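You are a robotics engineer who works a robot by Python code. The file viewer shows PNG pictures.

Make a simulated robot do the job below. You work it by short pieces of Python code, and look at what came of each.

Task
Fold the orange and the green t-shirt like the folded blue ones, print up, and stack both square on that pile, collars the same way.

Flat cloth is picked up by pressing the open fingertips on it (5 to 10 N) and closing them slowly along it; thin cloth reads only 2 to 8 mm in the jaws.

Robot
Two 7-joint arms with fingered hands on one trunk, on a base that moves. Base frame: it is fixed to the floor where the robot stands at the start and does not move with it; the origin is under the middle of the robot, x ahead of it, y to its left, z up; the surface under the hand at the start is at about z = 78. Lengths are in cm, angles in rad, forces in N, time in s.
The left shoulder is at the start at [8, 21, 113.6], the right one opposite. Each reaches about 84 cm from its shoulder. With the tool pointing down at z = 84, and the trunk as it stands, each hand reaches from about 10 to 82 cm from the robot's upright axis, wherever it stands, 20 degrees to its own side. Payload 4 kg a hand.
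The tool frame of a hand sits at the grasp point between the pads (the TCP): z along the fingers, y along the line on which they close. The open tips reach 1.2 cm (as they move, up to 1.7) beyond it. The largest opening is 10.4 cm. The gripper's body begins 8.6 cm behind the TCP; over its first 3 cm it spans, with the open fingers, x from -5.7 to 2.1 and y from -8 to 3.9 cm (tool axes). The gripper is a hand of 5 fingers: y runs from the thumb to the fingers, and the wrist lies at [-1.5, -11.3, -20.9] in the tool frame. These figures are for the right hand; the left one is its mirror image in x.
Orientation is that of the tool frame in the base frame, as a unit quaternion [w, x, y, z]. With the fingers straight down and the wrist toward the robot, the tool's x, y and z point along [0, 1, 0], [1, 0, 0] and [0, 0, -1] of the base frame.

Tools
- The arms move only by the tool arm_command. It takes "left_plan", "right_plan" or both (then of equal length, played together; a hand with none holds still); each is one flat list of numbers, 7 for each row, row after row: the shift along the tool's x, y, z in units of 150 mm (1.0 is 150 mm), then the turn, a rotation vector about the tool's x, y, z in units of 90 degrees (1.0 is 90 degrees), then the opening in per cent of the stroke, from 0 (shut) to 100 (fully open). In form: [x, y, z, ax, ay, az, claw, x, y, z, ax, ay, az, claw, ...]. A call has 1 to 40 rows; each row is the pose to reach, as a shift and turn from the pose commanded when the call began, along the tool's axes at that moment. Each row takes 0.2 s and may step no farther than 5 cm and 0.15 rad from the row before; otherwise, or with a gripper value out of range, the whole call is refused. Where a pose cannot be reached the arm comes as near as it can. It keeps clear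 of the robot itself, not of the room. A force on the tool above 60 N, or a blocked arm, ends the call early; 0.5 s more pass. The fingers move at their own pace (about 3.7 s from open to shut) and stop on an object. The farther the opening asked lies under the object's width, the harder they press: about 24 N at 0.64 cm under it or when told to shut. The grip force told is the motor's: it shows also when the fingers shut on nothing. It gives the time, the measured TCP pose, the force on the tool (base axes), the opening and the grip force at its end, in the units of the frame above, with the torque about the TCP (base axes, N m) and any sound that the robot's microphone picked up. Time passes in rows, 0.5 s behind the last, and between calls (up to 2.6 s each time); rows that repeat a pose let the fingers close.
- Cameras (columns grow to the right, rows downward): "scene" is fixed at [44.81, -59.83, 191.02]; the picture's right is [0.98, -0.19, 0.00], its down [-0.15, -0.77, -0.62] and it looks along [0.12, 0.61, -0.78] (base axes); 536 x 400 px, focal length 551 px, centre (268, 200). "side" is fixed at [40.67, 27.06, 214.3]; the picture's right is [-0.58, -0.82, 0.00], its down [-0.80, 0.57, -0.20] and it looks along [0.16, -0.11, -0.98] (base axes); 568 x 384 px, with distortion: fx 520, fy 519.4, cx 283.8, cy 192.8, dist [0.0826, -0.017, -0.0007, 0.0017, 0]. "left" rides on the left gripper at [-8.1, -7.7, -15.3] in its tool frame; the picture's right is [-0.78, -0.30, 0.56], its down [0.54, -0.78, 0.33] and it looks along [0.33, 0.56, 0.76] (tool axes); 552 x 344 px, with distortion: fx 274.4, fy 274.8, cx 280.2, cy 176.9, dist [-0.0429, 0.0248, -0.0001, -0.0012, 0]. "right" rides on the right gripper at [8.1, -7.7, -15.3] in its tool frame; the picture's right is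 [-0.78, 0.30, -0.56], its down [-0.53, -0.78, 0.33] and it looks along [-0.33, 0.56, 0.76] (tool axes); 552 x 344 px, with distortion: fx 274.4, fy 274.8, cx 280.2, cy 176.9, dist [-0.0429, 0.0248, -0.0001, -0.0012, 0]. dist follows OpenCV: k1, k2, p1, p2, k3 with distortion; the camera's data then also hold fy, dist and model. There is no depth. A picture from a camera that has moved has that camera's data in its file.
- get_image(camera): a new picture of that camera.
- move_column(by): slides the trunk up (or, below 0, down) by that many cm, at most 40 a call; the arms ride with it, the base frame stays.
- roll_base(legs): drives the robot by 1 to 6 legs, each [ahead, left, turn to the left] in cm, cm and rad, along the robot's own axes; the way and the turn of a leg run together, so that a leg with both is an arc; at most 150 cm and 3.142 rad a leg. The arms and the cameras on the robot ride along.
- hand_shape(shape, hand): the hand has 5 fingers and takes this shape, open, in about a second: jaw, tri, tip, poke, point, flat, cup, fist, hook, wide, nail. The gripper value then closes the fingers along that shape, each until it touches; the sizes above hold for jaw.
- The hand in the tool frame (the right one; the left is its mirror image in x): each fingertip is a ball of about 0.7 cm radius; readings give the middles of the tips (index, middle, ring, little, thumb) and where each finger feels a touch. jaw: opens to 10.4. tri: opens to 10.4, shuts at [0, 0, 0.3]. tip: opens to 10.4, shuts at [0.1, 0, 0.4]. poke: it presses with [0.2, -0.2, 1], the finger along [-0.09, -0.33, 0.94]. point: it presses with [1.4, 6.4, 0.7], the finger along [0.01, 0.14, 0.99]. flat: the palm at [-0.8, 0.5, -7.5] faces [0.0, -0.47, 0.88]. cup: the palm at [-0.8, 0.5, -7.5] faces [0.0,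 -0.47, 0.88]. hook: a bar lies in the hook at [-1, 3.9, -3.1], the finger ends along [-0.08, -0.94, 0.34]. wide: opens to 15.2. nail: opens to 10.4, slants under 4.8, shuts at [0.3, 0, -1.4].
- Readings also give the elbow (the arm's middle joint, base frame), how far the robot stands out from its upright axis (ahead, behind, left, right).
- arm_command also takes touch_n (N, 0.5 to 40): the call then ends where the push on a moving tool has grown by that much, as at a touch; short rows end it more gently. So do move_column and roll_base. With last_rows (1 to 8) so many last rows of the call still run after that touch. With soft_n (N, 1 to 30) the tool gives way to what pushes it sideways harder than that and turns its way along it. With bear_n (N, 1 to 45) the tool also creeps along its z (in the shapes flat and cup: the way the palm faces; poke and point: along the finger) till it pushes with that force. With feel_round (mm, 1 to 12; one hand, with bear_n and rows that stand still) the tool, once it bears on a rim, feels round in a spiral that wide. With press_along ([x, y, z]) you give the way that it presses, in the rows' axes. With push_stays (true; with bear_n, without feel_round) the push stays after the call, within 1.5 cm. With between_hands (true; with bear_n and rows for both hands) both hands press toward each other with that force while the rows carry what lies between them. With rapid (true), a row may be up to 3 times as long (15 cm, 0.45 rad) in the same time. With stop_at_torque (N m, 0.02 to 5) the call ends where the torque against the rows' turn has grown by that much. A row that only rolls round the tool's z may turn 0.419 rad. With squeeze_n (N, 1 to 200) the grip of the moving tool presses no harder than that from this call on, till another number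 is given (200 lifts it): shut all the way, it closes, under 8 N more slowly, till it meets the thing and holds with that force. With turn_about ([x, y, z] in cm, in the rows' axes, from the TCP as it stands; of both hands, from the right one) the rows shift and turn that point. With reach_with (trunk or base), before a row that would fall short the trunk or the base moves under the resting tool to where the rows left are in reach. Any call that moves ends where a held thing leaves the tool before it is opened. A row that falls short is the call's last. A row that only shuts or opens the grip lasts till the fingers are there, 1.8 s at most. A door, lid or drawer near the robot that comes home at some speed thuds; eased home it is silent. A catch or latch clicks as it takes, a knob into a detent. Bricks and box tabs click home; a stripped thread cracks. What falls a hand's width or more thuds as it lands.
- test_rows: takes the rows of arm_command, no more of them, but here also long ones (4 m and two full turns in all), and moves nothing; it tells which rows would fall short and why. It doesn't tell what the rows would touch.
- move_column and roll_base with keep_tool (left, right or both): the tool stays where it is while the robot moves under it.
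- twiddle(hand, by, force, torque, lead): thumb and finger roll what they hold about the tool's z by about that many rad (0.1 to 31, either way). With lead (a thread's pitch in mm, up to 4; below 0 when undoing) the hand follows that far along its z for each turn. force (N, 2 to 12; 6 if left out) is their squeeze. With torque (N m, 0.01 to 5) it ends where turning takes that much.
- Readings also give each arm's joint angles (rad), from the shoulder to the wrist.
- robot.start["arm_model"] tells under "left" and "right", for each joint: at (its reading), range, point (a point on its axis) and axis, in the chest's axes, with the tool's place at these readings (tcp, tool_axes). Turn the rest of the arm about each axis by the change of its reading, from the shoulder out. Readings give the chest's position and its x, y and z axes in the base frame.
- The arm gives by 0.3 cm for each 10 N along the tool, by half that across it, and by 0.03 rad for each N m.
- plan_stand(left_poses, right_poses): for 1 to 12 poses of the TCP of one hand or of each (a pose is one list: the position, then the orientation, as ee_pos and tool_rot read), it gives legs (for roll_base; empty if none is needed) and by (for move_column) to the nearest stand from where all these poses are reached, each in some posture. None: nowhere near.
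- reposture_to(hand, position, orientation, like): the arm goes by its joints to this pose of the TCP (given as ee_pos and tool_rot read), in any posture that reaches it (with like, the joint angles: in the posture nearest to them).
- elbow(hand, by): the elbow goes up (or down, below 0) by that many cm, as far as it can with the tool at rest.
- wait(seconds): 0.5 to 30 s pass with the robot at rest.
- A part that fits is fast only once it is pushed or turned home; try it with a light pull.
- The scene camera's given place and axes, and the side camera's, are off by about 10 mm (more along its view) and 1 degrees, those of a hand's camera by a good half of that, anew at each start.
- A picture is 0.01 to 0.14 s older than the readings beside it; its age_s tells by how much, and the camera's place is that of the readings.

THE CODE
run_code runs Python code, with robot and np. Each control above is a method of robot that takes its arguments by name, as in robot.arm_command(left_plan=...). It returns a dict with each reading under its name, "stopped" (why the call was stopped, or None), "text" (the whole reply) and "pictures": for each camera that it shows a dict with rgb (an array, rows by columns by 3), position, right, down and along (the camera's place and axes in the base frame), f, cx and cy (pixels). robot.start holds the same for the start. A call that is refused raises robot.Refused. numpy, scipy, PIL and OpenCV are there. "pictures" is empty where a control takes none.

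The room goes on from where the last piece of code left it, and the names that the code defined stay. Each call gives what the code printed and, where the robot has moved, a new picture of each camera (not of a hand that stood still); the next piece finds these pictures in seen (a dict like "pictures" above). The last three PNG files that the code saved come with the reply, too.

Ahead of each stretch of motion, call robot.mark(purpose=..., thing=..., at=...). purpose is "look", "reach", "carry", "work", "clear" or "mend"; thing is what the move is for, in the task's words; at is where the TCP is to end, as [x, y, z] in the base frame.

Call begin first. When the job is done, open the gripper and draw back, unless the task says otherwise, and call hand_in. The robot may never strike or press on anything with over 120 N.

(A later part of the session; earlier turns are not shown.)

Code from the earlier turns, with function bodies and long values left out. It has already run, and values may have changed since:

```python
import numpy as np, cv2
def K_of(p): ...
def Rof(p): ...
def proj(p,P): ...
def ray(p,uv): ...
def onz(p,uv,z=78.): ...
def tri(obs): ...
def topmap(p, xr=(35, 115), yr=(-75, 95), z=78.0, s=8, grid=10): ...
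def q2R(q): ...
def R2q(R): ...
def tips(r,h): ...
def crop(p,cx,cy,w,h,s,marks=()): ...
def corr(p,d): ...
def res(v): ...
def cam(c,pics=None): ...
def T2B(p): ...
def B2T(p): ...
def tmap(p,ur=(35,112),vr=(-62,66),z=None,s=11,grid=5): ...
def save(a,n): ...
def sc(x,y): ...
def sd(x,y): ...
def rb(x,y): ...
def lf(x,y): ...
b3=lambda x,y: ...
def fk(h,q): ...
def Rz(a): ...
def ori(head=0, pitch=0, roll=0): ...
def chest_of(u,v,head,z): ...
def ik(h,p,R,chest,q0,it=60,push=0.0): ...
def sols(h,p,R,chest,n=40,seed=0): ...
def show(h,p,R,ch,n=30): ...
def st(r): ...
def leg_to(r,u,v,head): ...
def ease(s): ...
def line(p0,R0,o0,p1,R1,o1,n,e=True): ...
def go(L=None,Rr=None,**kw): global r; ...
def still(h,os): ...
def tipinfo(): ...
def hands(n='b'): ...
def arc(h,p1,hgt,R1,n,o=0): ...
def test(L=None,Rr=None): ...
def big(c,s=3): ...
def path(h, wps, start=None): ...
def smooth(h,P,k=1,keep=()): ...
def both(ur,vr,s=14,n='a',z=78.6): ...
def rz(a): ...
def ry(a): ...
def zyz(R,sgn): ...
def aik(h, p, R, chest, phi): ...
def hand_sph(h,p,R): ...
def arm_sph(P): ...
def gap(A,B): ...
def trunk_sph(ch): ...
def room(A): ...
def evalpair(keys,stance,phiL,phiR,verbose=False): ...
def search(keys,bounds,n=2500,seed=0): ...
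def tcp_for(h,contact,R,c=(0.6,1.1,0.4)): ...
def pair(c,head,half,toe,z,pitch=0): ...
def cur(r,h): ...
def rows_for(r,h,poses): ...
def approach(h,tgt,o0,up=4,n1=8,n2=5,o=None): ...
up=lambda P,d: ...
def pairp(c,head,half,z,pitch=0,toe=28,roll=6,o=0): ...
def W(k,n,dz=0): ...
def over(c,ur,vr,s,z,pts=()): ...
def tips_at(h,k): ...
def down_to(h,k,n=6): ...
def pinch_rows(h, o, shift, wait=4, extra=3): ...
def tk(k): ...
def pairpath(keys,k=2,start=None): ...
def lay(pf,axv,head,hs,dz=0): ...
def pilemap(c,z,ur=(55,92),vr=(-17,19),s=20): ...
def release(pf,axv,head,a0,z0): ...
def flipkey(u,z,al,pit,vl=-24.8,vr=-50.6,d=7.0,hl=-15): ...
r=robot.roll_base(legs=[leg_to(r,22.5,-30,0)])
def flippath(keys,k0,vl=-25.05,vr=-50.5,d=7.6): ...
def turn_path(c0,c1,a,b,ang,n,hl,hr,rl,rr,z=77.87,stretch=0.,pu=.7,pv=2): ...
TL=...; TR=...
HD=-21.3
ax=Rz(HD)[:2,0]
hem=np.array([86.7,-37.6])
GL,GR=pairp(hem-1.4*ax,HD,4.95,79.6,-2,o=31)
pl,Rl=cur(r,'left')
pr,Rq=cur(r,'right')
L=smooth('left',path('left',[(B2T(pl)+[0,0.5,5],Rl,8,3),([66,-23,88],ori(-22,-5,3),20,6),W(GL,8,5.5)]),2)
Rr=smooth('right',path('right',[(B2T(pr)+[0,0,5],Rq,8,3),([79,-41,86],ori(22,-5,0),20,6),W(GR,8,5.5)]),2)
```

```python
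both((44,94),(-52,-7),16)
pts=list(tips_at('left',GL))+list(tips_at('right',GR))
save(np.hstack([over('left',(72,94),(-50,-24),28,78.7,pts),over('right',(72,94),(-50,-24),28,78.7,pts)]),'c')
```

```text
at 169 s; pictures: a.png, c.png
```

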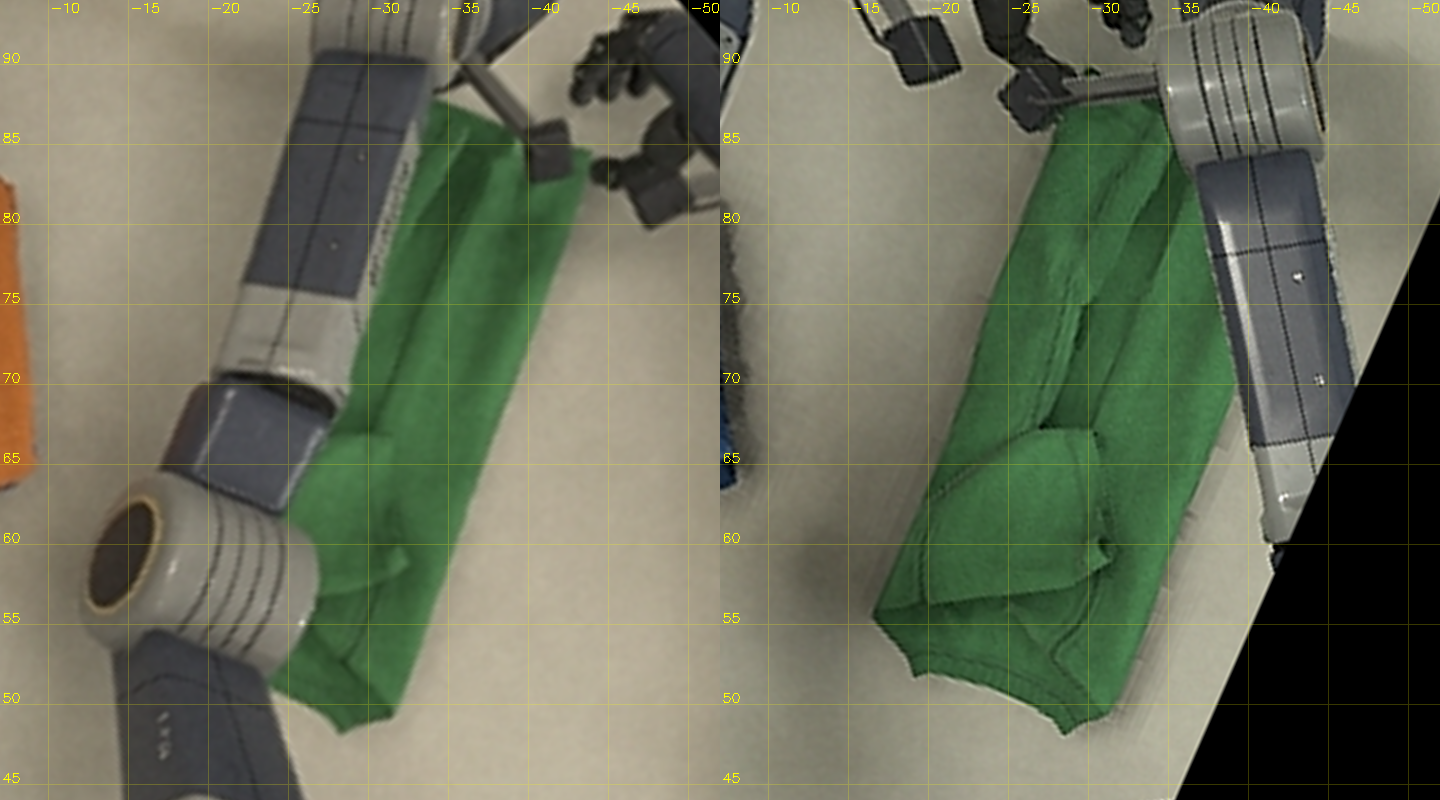

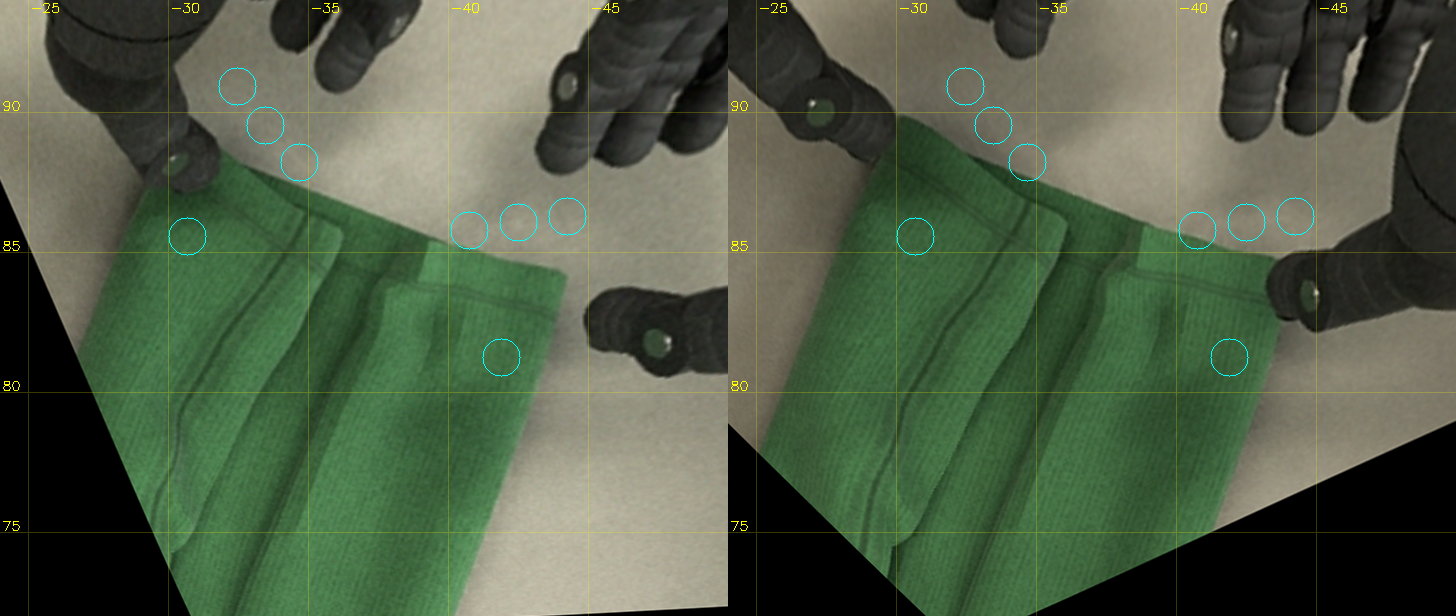

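```python
hem=np.array([86.65,-37.2]);GL,GR=pairp(hem-1.45*ax,HD,5.0,79.6,-2,o=31)
go(down_to('left',GL),down_to('right',GR));st(r)
go(pinch_rows('left',31,-1.3),pinch_rows('right',31,-1.3),bear_n=7,squeeze_n=10);st(r);tipinfo()
```

```text
stopped: None t 170.5
left [ 87.11 -32.    79.54] head/pitch/roll [-49.4  -1.9  -7.4] open 3.34 grip 0.1 F [ 0.6 -1.8  0.8] elbow [ 55. -13. 106.] q [-0.18  1.01 -0.29  0.33  0.78 -0.92 -0.78]
right [ 83.52 -41.3   79.57] head/pitch/roll [ 6.6 -2.   6.9] open 3.14 grip 0.0 F [-2.6 -1.3  0.6] elbow [ 44. -52.  96.] q [ 0.03  0.51 -0.21  1.14  0.18 -1.03  0.07]
base [ 22.8  -29.75] -0.0 chest z 123.55
stopped: None t 174.0
left [ 86.34 -31.18  79.21] head/pitch/roll [-49.3  -1.4  -7. ] open 1.2 grip 10.0 F [ 1.3 -2.8  7.6] elbow [ 54. -12. 104.] q [-0.15  0.95 -0.3   0.43  0.77 -0.94 -0.77]
right [ 82.43 -41.33  79.26] head/pitch/roll [ 6.6 -1.5  7.1] open 1.01 grip 10.3 F [ 0.6 -0.   8. ] elbow [ 43. -52.  96.] q [ 0.04  0.47 -0.21  1.19  0.18 -1.02  0.07]
base [ 22.8  -29.76] -0.0 chest z 123.56
left tips [[-0.61, 1.22, 0.31], [1.14, 1.11, 0.25], [2.72, 0.81, 0.0], [4.31, 1.05, -1.2], [-0.25, -0.35, 0.0]] {'left_touch': [None, [1.51, 0.79, 1.01], None, None, None]}
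right tips [[0.6, 1.15, 0.34], [-1.1, 1.24, 0.29], [-2.7, 0.66, 0.0], [-4.38, 1.01, -1.27], [0.21, -0.49, 0.08]] {'right_touch': [None, [-1.65, 0.88, 1.07], None, None, None]}
at 174 s; pictures: scene, right, left, side
```

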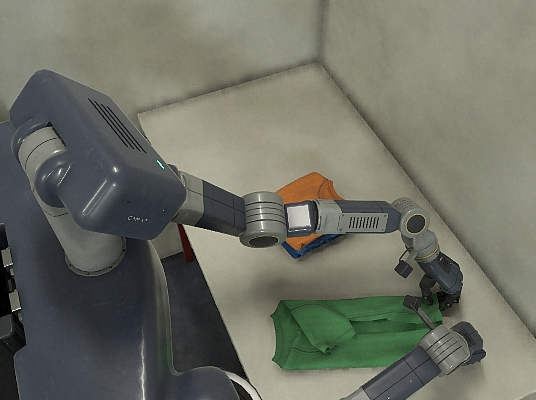

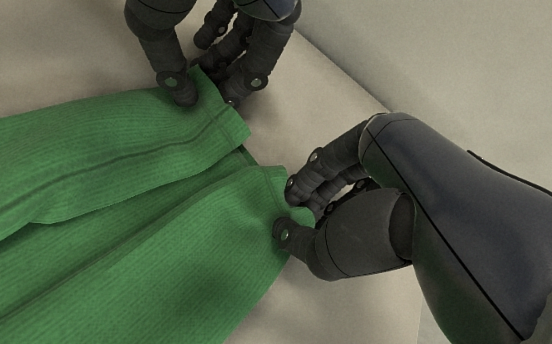

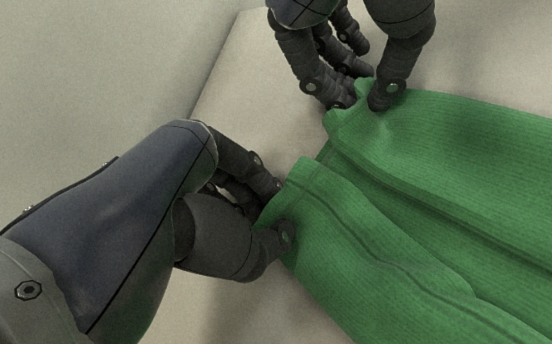

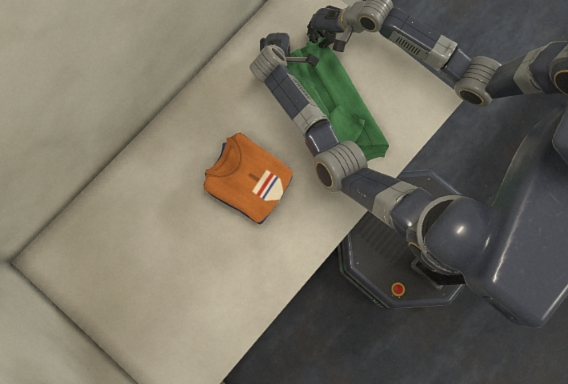

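```python
both((44,94),(-52,-7),16)
```

```text
at 174 s; pictures: a.png
```

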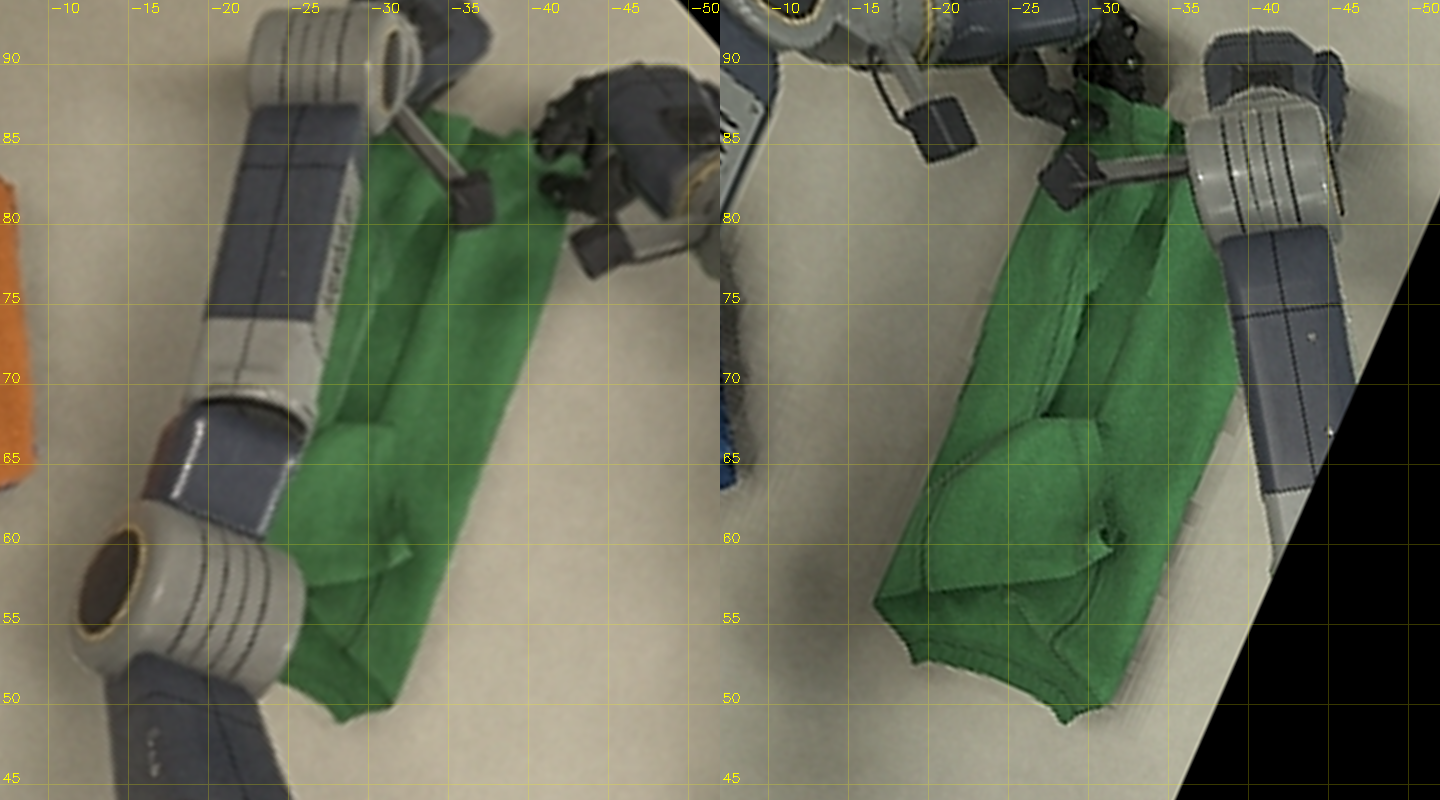

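```python
ce=np.array([55.85,-25.25]);EL,ER=pairp(ce,HD,5.45,82.0,8)
L=arc('left',B2T(EL[0]),12,EL[1],22);Rr=arc('right',B2T(ER[0]),12,ER[1],22)
if test(L,Rr):
    robot.mark(purpose='work',thing='green t-shirt',at=list(EL[0]))
    go(L,Rr);st(r)
```

```text
every row is in reach
stopped: None t 179.2
left [ 57.56 -20.    82.23] head/pitch/roll [-49.6   6.4  -2.3] open 0.36 grip 3.8 F [-1.4 -0.5  1.1] elbow [ 21. -11.  95.] q [ 0.29 -0.26 -0.21  1.98  0.59 -1.32 -0.99]
right [ 53.58 -30.44  82.14] head/pitch/roll [6.9 6.3 2.3] open 0.77 grip 4.1 F [-0.7 -1.6 -0.7] elbow [ 20. -56.  96.] q [-0.35 -0.35 -0.52  2.   -0.66 -1.11  0.8 ]
base [ 22.8  -29.75] -0.0 chest z 123.55
at 179 s; pictures: scene, right, left, side
```

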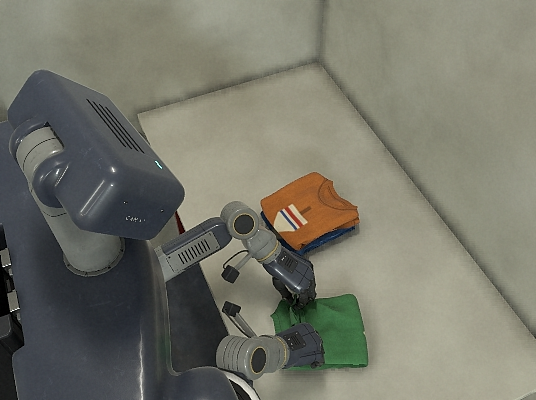

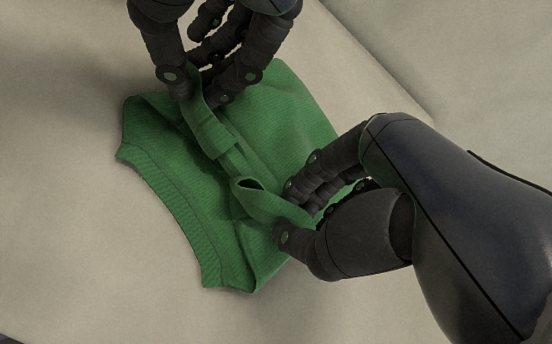

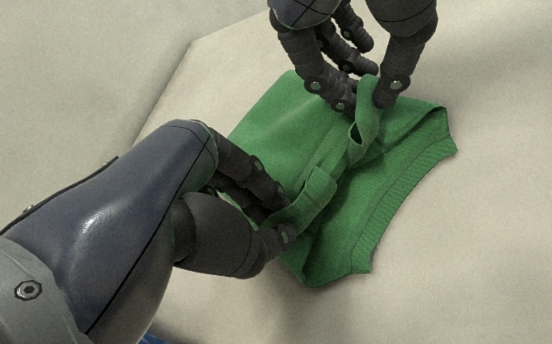

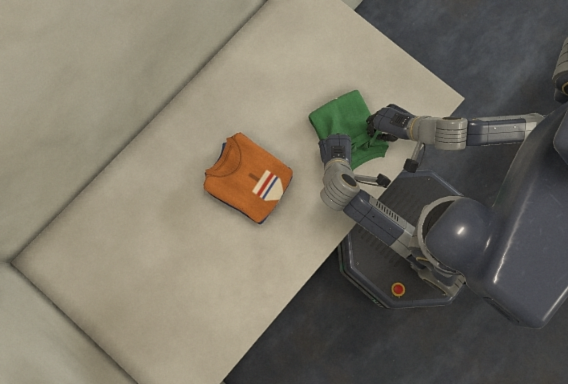

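```python
both((44,80),(-46,-10),20,z=79.5);save(np.hstack([over('left',(44,76),(-42,-12),24,79.3),over('right',(44,76),(-42,-12),24,79.3)]),'b')
```

```text
at 179 s; pictures: a.png, b.png
```

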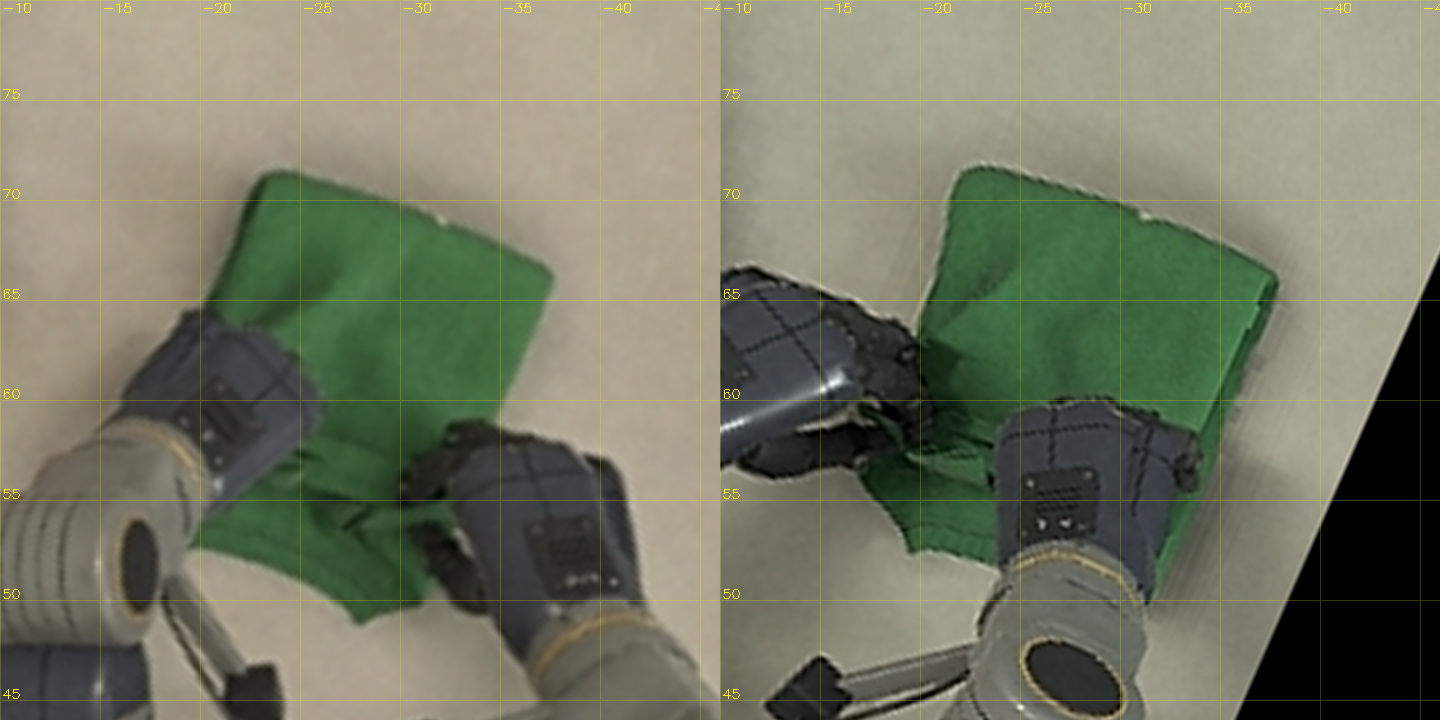

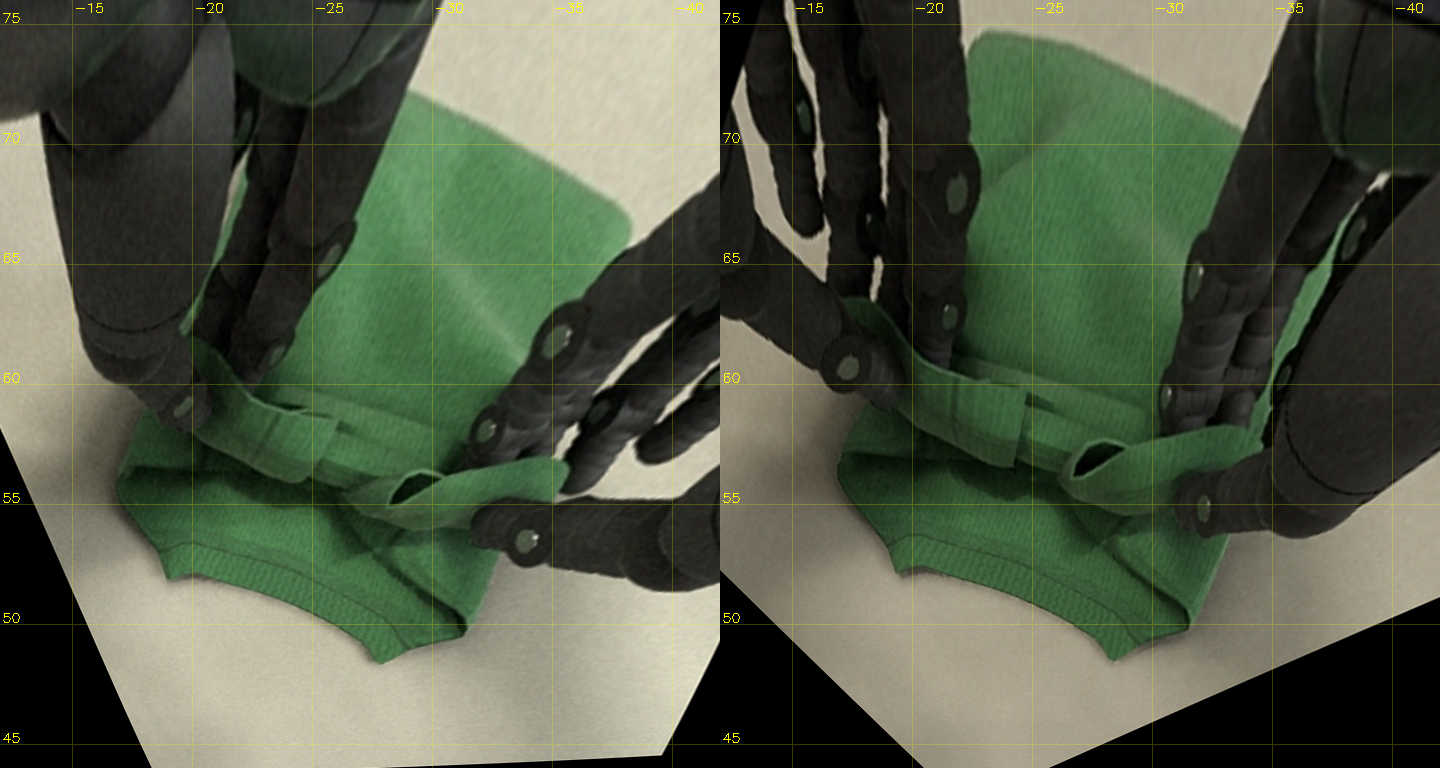

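```python
c0=ce-1.8*ax
a0=pairp(c0,HD,5.45,82.0,8);a1=pairp(c0-1.5*ax,HD,6.0,82.0,0,o=32);a2=pairp(c0-4.7*ax,HD,6.0,81.6,-4,o=32);a3=pairp(c0-4.7*ax,HD,5.9,86.5,-4,o=32);a4=pairp(c0+11*ax,HD,5.7,88,-2,o=39)
PP=[]
for i,h in enumerate(('left','right')):
    P=path(h,[W(a0[i],3)]);P+=path(h,[W(a1[i],6),W(a2[i],5),W(a3[i],3),W(a4[i],7)],start=(P[-1][0],P[-1][1],5));PP.append(smooth(h,P))
if test(*PP): go(*PP);st(r)
```

```text
every row is in reach
stopped: None t 187.8
left [ 66.59 -23.31  87.98] head/pitch/roll [-49.5  -1.9  -7. ] open 3.96 grip 0.0 F [-1.  -0.1  0. ] elbow [37. -7. 94.] q [ 0.17  0.28 -0.35  1.75  0.55 -1.56 -0.51]
right [ 62.34 -33.84  87.96] head/pitch/roll [ 6.9 -1.7  6.8] open 4.01 grip 0.0 F [-1.7 -0.8  0.8] elbow [ 29. -52.  94.] q [-0.12  0.01 -0.38  2.03 -0.13 -1.43  0.41]
base [ 22.8  -29.75] -0.0 chest z 123.6
at 188 s; pictures: scene, right, left, side
```

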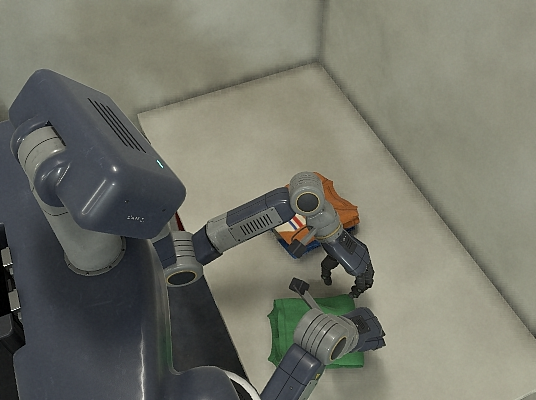

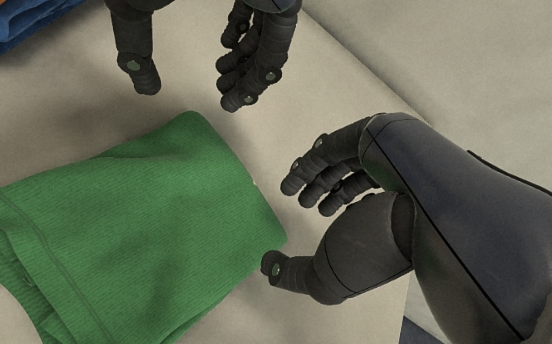

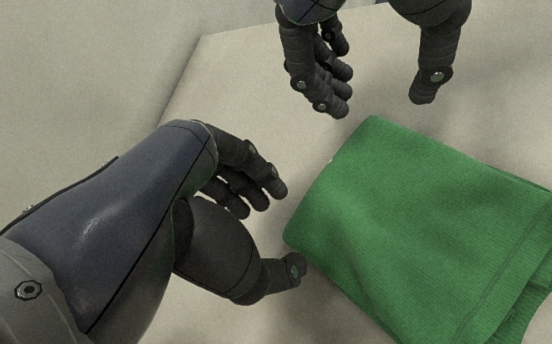

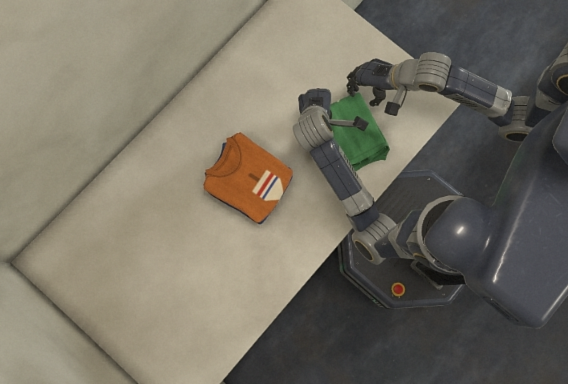

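```python
both((44,80),(-46,-10),20,z=79.5);save(np.hstack([over('left',(46,76),(-43,-13),24,80.0),over('right',(46,76),(-43,-13),24,80.0)]),'b')
save(np.hstack([pilemap('side',83.5),pilemap('scene',83.5)]),'c')
```

```text
at 188 s; pictures: a.png, b.png, c.png
```

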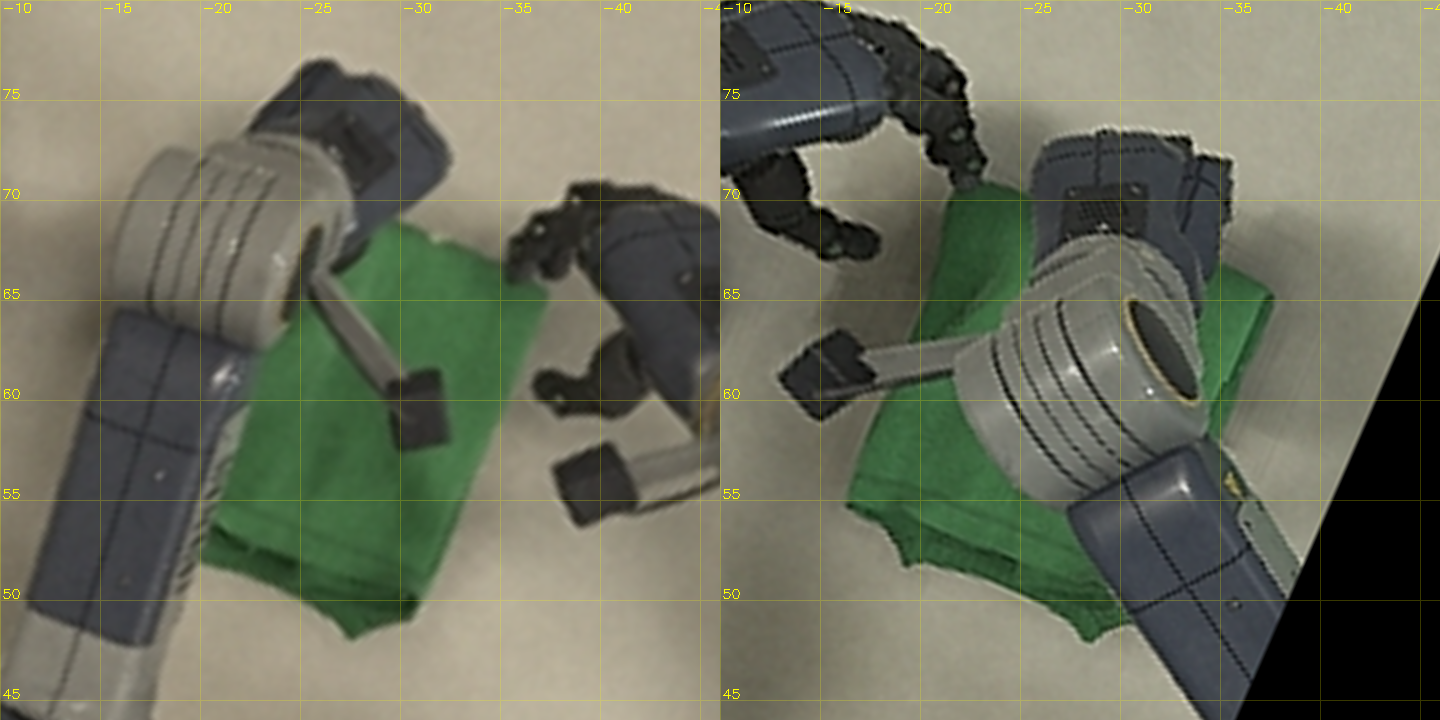

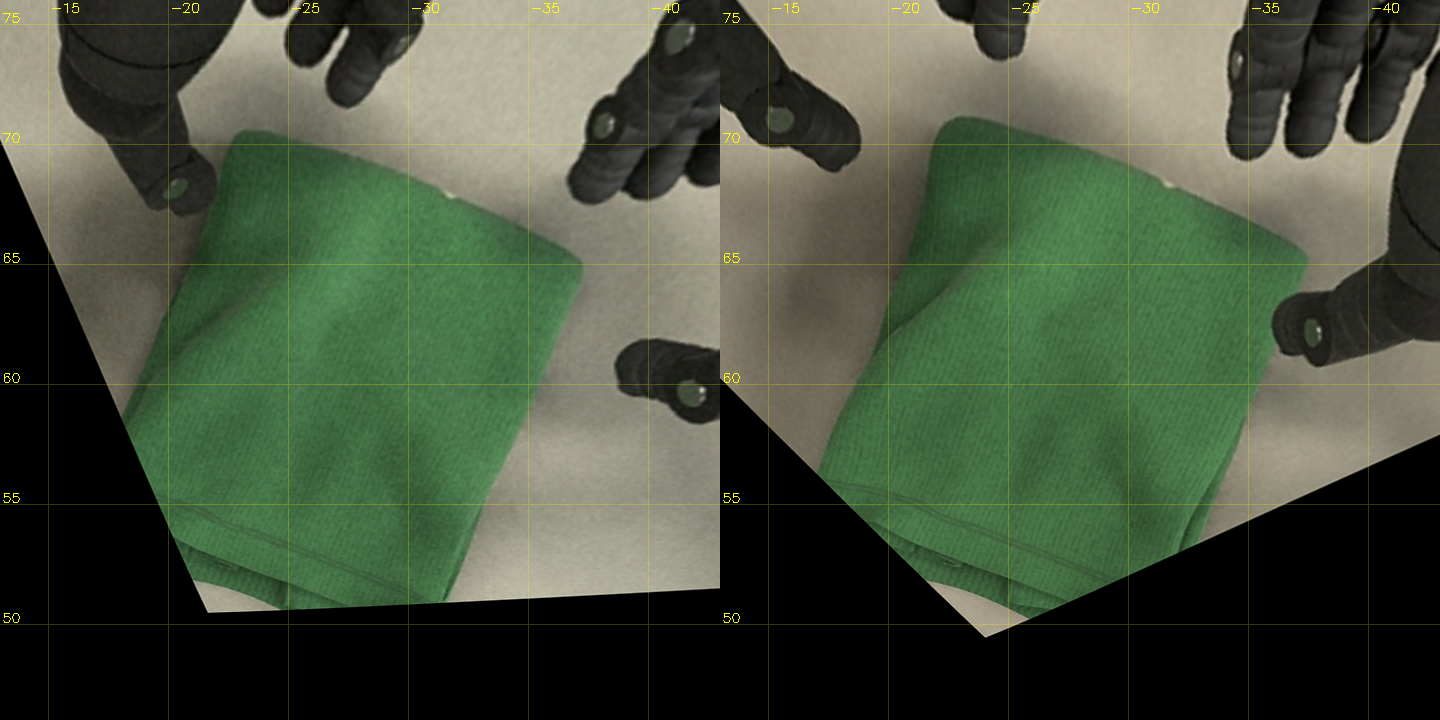

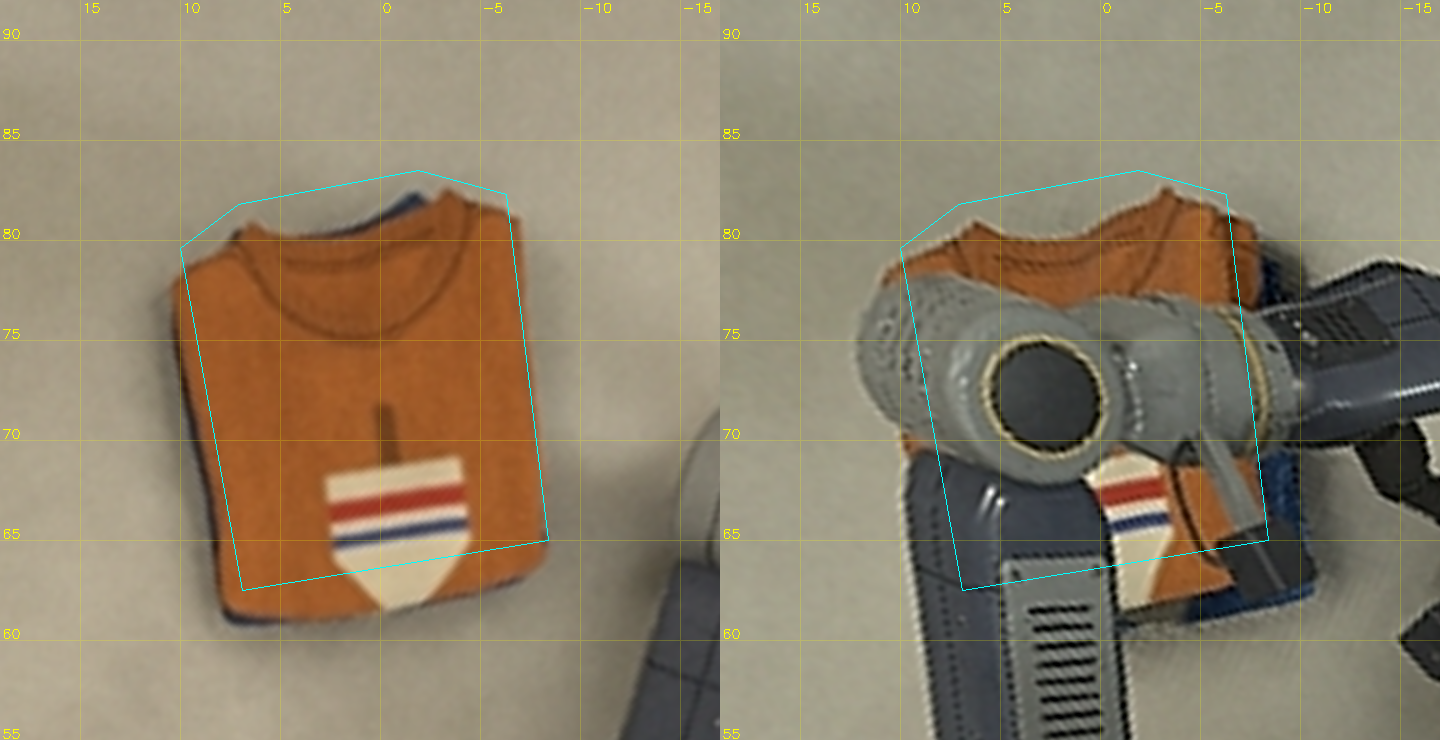

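```python
HD=-21;ax=Rz(HD)[:2,0];apx=np.array([68.55,-30.1])
GL,GR=pairp(apx-1.0*ax,HD,5.3,79.7,-4,o=35)
L=approach('left',GL,38,up=4,n1=4,n2=6);Rr=approach('right',GR,38,up=4,n1=4,n2=6)
if test(L,Rr):
    robot.mark(purpose='reach',thing='green t-shirt',at=list(GL[0]))
    go(L,Rr);st(r)
    go(pinch_rows('left',35,-1.2),pinch_rows('right',35,-1.2),bear_n=7,squeeze_n=12);st(r);tipinfo()
```

```text
every row is in reach
stopped: None t 190.2
left [ 69.52 -24.72  79.71] head/pitch/roll [-48.6  -3.4  -7.9] open 3.65 grip 0.1 F [-0.5 -0.6  2.2] elbow [37. -7. 94.] q [ 0.13  0.3  -0.36  1.45  0.54 -1.31 -0.59]
right [ 65.75 -34.72  79.76] head/pitch/roll [ 7.  -3.4  7.7] open 3.72 grip 0.0 F [ 0.1 -2.   2. ] elbow [ 29. -52.  94.] q [-0.07  0.01 -0.33  1.74 -0.05 -1.15  0.33]
base [ 22.8  -29.75] -0.0 chest z 123.6
stopped: None t 193.7
left [ 68.79 -24.03  79.33] head/pitch/roll [-48.6  -3.1  -8. ] open 1.27 grip 12.2 F [-0.3 -4.2  7.5] elbow [37. -7. 94.] q [ 0.15  0.27 -0.36  1.47  0.55 -1.31 -0.62]
right [ 64.7  -34.71  79.42] head/pitch/roll [ 7.1 -3.3  8.2] open 1.32 grip 11.8 F [1.4 0.2 7.9] elbow [ 28. -52.  94.] q [-0.07 -0.03 -0.33  1.76 -0.05 -1.13  0.33]
base [ 22.8  -29.75] -0.0 chest z 123.6
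left tips [[-0.53, 1.31, 0.41], [1.08, 1.28, 0.34], [2.7, 0.9, 0.05], [4.31, 1.11, -1.17], [-0.19, -0.6, 0.03]] {'left_touch': [None, [1.46, 0.99, 1.13], None, None, None]}
right tips [[0.58, 1.47, 0.39], [-1.13, 1.22, 0.21], [-2.83, 0.86, -0.04], [-4.2, 0.99, -1.24], [0.19, -0.57, -0.06]] {}
at 194 s; pictures: scene, right, left, side
```

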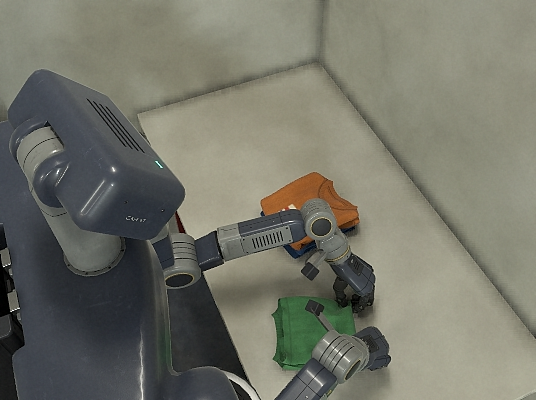

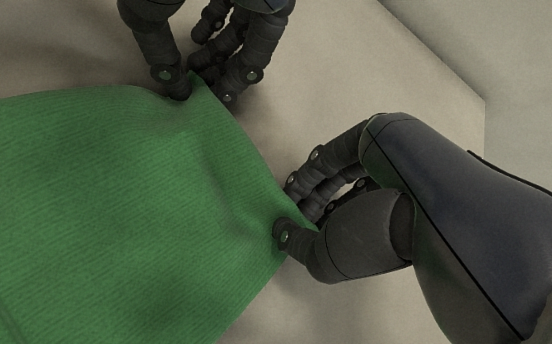

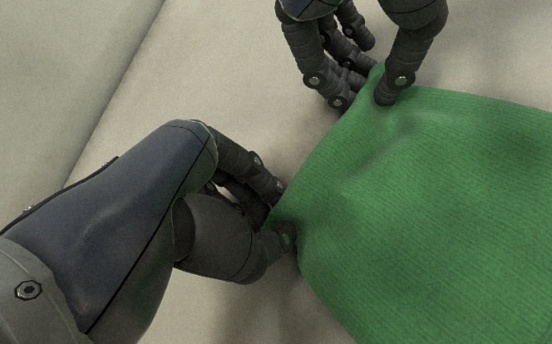

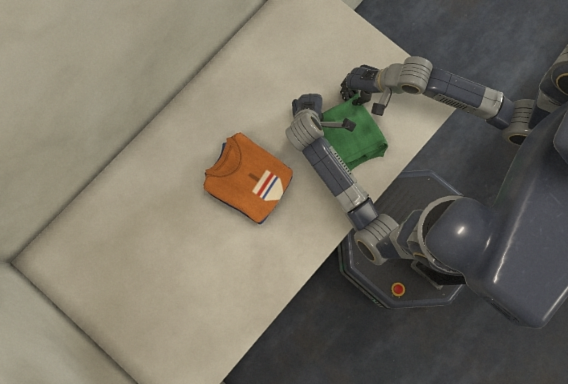

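```python
hs=5.72;PH=9.2;pax=Rz(PH)[:2,0];pf=np.array([61.8,-0.65]);tgt=pf+28*pax
keys=[(pairp((66.9,-29.4),-21,hs,82,-2),3),(pairp((70,-30),-19,hs,91,4),6),(pairp((76,-29.5),-11,hs,100,10),7),(pairp((83,-27),0,hs,104,12),6),(pairp((tgt[0],-24),PH,hs,104.5,12),7)]
PP=pairpath(keys)
print(evalpair([tuple(map(tk,k)) for k,n in keys],(22.8,-29.75,0,123.6),3,8,True))
if test(*PP):
    robot.mark(purpose='carry',thing='green t-shirt',at=list(pairp(tgt,PH,hs,104.5,12)[0][0]))
    go(*PP);st(r)
    if r['stopped'] is None and min(r['left_opening'],r['right_opening'])>0.25:
        r=robot.roll_base(legs=[leg_to(r,22.8,-29.75+tgt[1]+24,0)]);st(r)
```

```text
mL0.63 mR0.70 arms9.7 hands1.8 room30.2 table5.6 trunk6.3 [ 0.01  0.27 -0.17  1.54  0.51 -1.38 -0.63] [37. -8. 94.] [ 1.17  0.11 -1.67  1.83 -0.04 -1.21  0.46] [ 30. -55.  94.]
mL0.50 mR0.58 arms9.9 hands1.8 room28.6 table5.7 trunk6.6 [-0.03  0.4  -0.13  1.67  0.51 -1.5  -0.53] [40. -9. 95.] [ 0.21  0.21 -0.66  1.95 -0.03 -1.42  0.35] [ 35. -53.  94.]
mL0.45 mR0.46 arms10.6 hands1.8 room25.3 table8.4 trunk8.3 [-0.05  0.61 -0.09  1.68  0.45 -1.56 -0.37] [46. -9. 98.] [-0.07  0.52 -0.28  1.85  0.1  -1.55  0.12] [ 44. -50.  97.]
mL0.49 mR0.54 arms11.3 hands1.8 room20.6 table12.5 trunk10.4 [-0.05  0.77 -0.08  1.54  0.33 -1.52 -0.25] [ 50. -10. 101.] [-0.1   0.8  -0.19  1.5   0.29 -1.46 -0.1 ] [ 51. -49. 101.]
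mL0.59 mR0.72 arms11.5 hands1.8 room15.7 table14.9 trunk11.6 [-0.03  0.88 -0.07  1.35  0.24 -1.42 -0.18] [ 53.  -9. 103.] [-0.13  1.04 -0.16  1.04  0.44 -1.29 -0.33] [ 55. -48. 107.]
5.605031886898701
every row is in reach
stopped: None t 200.4
left [ 88.4  -18.45 104.62] head/pitch/roll [-19.6  10.6   0. ] open 1.25 grip 11.5 F [ 0.1 -2.3  0.4] elbow [ 53.  -7. 103.] q [ 0.07  0.89 -0.24  1.37  0.32 -1.41 -0.09]
right [ 90.19 -29.61 104.59] head/pitch/roll [37.6 10.2  0.2] open 0.6 grip 11.9 F [-1.4  2.4  0.2] elbow [ 55. -49. 107.] q [-0.1   1.04 -0.22  1.08  0.47 -1.3  -0.29]
base [ 22.8  -29.75] -0.0 chest z 123.6
stopped: None t 202.9
left [ 88.24   9.29 104.67] head/pitch/roll [-19.5  10.6  -0.1] open 1.25 grip 11.8 F [ 1.8 -2.2 -1.7] elbow [ 52.  21. 103.] q [ 0.07  0.89 -0.24  1.38  0.33 -1.41 -0.09]
right [ 90.1   -1.94 104.58] head/pitch/roll [37.6 10.2  0.2] open 0.58 grip 11.8 F [-1.1  0.3 -1.2] elbow [ 55. -21. 107.] q [-0.1   1.04 -0.22  1.08  0.47 -1.3  -0.29]
base [22.78 -2.14] 0.5 chest z 123.6
at 203 s; pictures: scene, right, left, side
```

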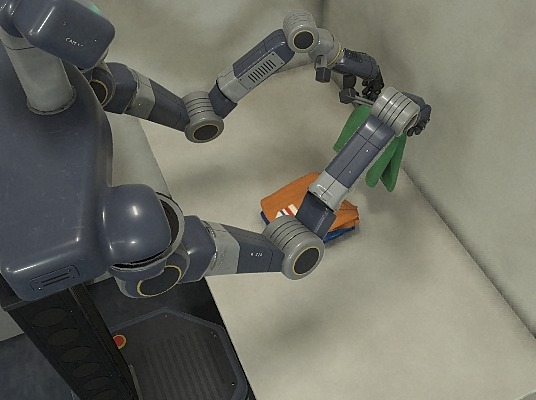

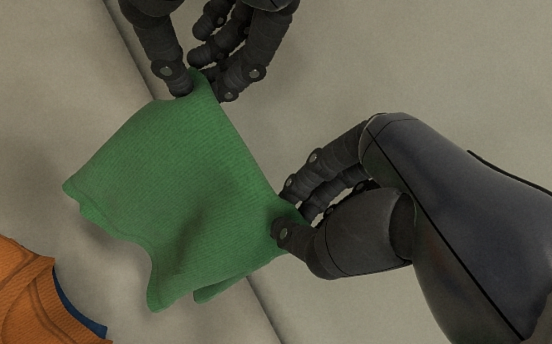

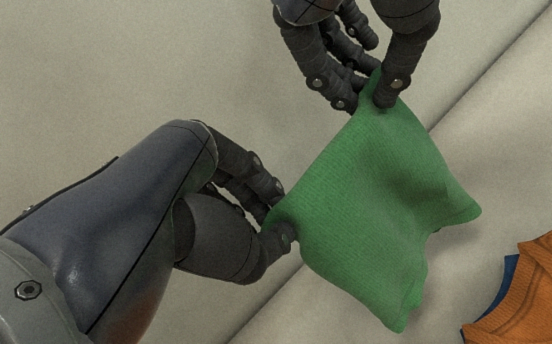

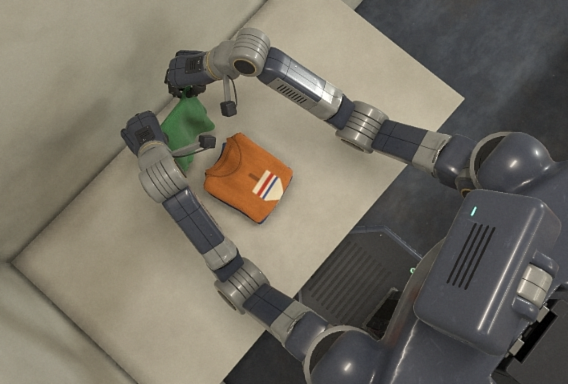

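```python
for n,o in dict(hemL=[('left',(399,333)),('right',(63,187))],hemR=[('left',(481,211)),('right',(153,311))],otipL=[('left',(461,326)),('right',(54,258))]).items():
    X,e=tri([(cam(c),uv) for c,uv in o]);print(n,B2T(X),e)
save(np.hstack([crop(seen['scene'],375,155,110,120,7),crop(seen['side'],195,135,110,120,7)]),'a')
```

```text
hemL [82.33 10.26 90.81] [array([-1.4, -1.1]), array([-1.6,  0.7])]
hemR [85.13 -2.91 89.22] [array([-1.6, -0.8]), array([-1.4,  1.1])]
otipL [80.86  6.33 83.36] [array([-0.8, -0.6]), array([-0.8,  0.5])]
origin 320 95 scale 7
origin 140 75 scale 7
at 203 s; pictures: a.png
```

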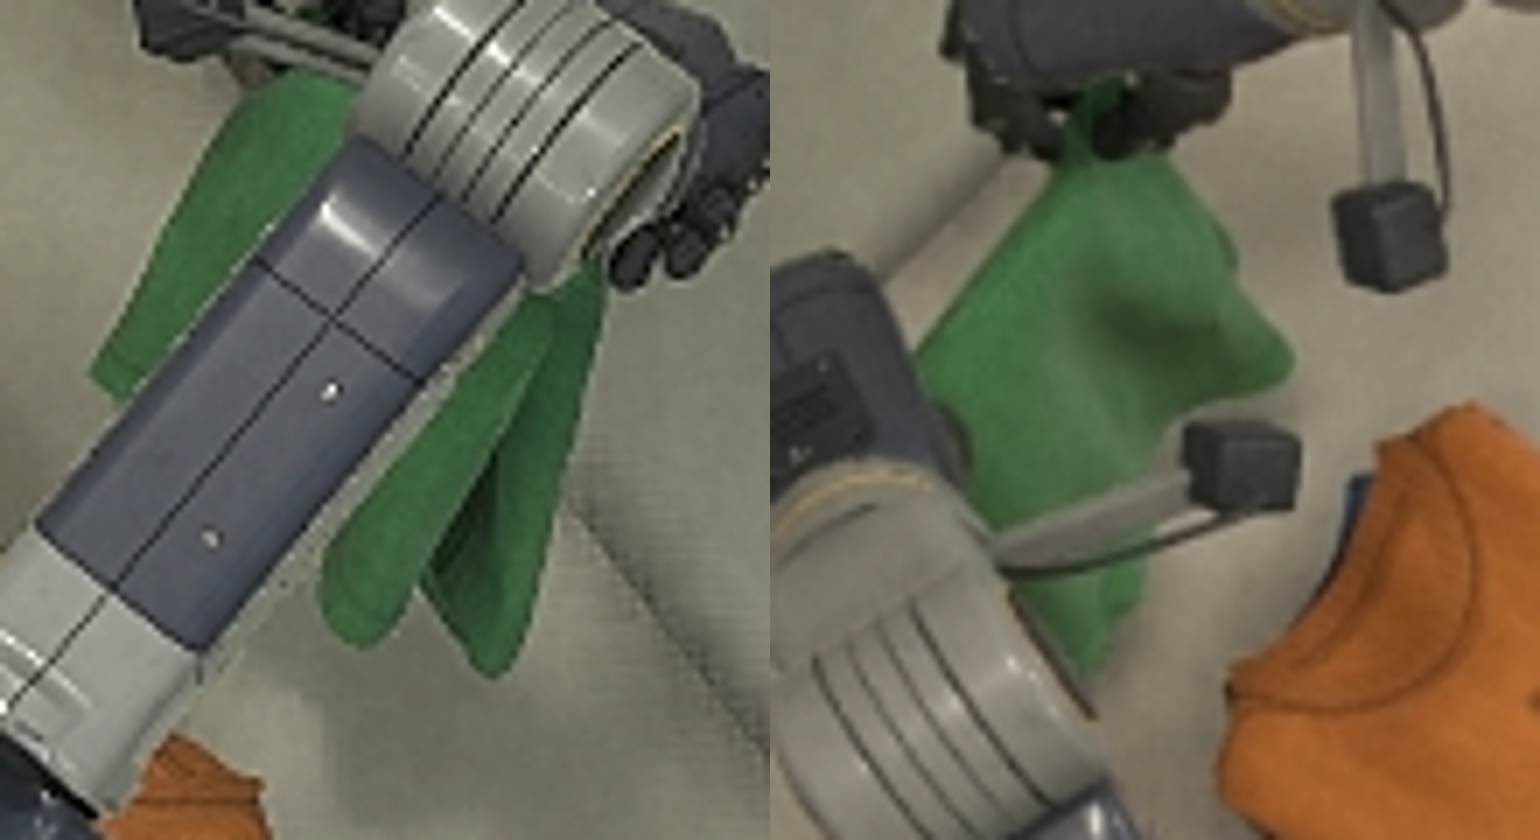

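```python
keys=[(pairp(pf+a*pax,PH,hs,z,p),n) for a,z,p,n in[(27.8,98.2,12,5),(24,97.6,13,3),(19,97.4,15,4),(13.5,96.3,19,4),(8.3,93.2,22,5),(4.2,89.6,24,5),(2.3,87.3,24,4)]]
PP=pairpath(keys)
if test(*PP):
    robot.mark(purpose='carry',thing='green t-shirt',at=list(keys[-1][0][0][0]))
    go(*PP);st(r)
```

```text
every row is in reach
stopped: None t 209.8
left [63.18  5.22 87.32] head/pitch/roll [-20.9  21.1   6. ] open 1.25 grip 12.3 F [ 0.5 -1.4  1.6] elbow [18. 19. 96.] q [ 0.02 -0.38 -0.36  2.08 -0.16 -0.7  -0.08]
right [64.98 -6.05 87.32] head/pitch/roll [39.1 21.2 -5.7] open 0.58 grip 11.9 F [-1.4 -2.1  1. ] elbow [ 22. -24.  95.] q [-0.   -0.22 -0.24  1.99  0.36 -0.83 -0.59]
base [22.79 -2.13] 0.5 chest z 123.6
at 210 s; pictures: scene, right, left, side
```

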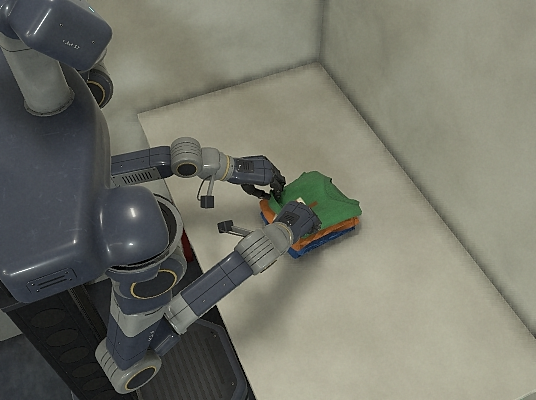

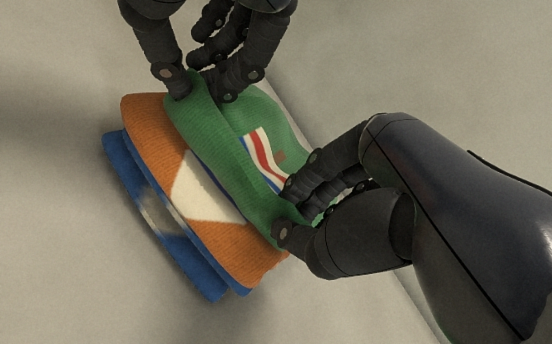

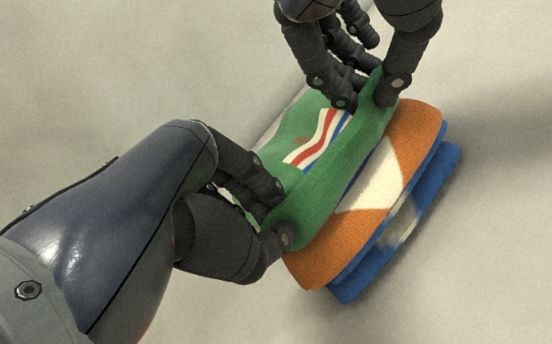

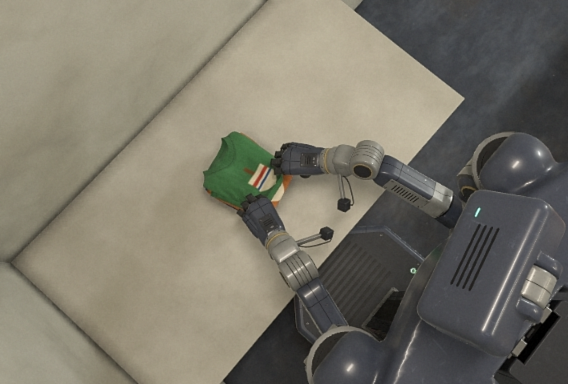

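```python
BLUE=np.array([[81.1,7.0],[78.9,9.9],[61.8,6.8],[64.3,-8.5],[81.6,-6.4],[82.8,-2.0]])
save(np.hstack([pilemap('side',86),pilemap('scene',86)]),'a');save(np.hstack([big('left',1.5),big('right',1.5)]),'c')
```

```text
at 210 s; pictures: a.png, c.png
```

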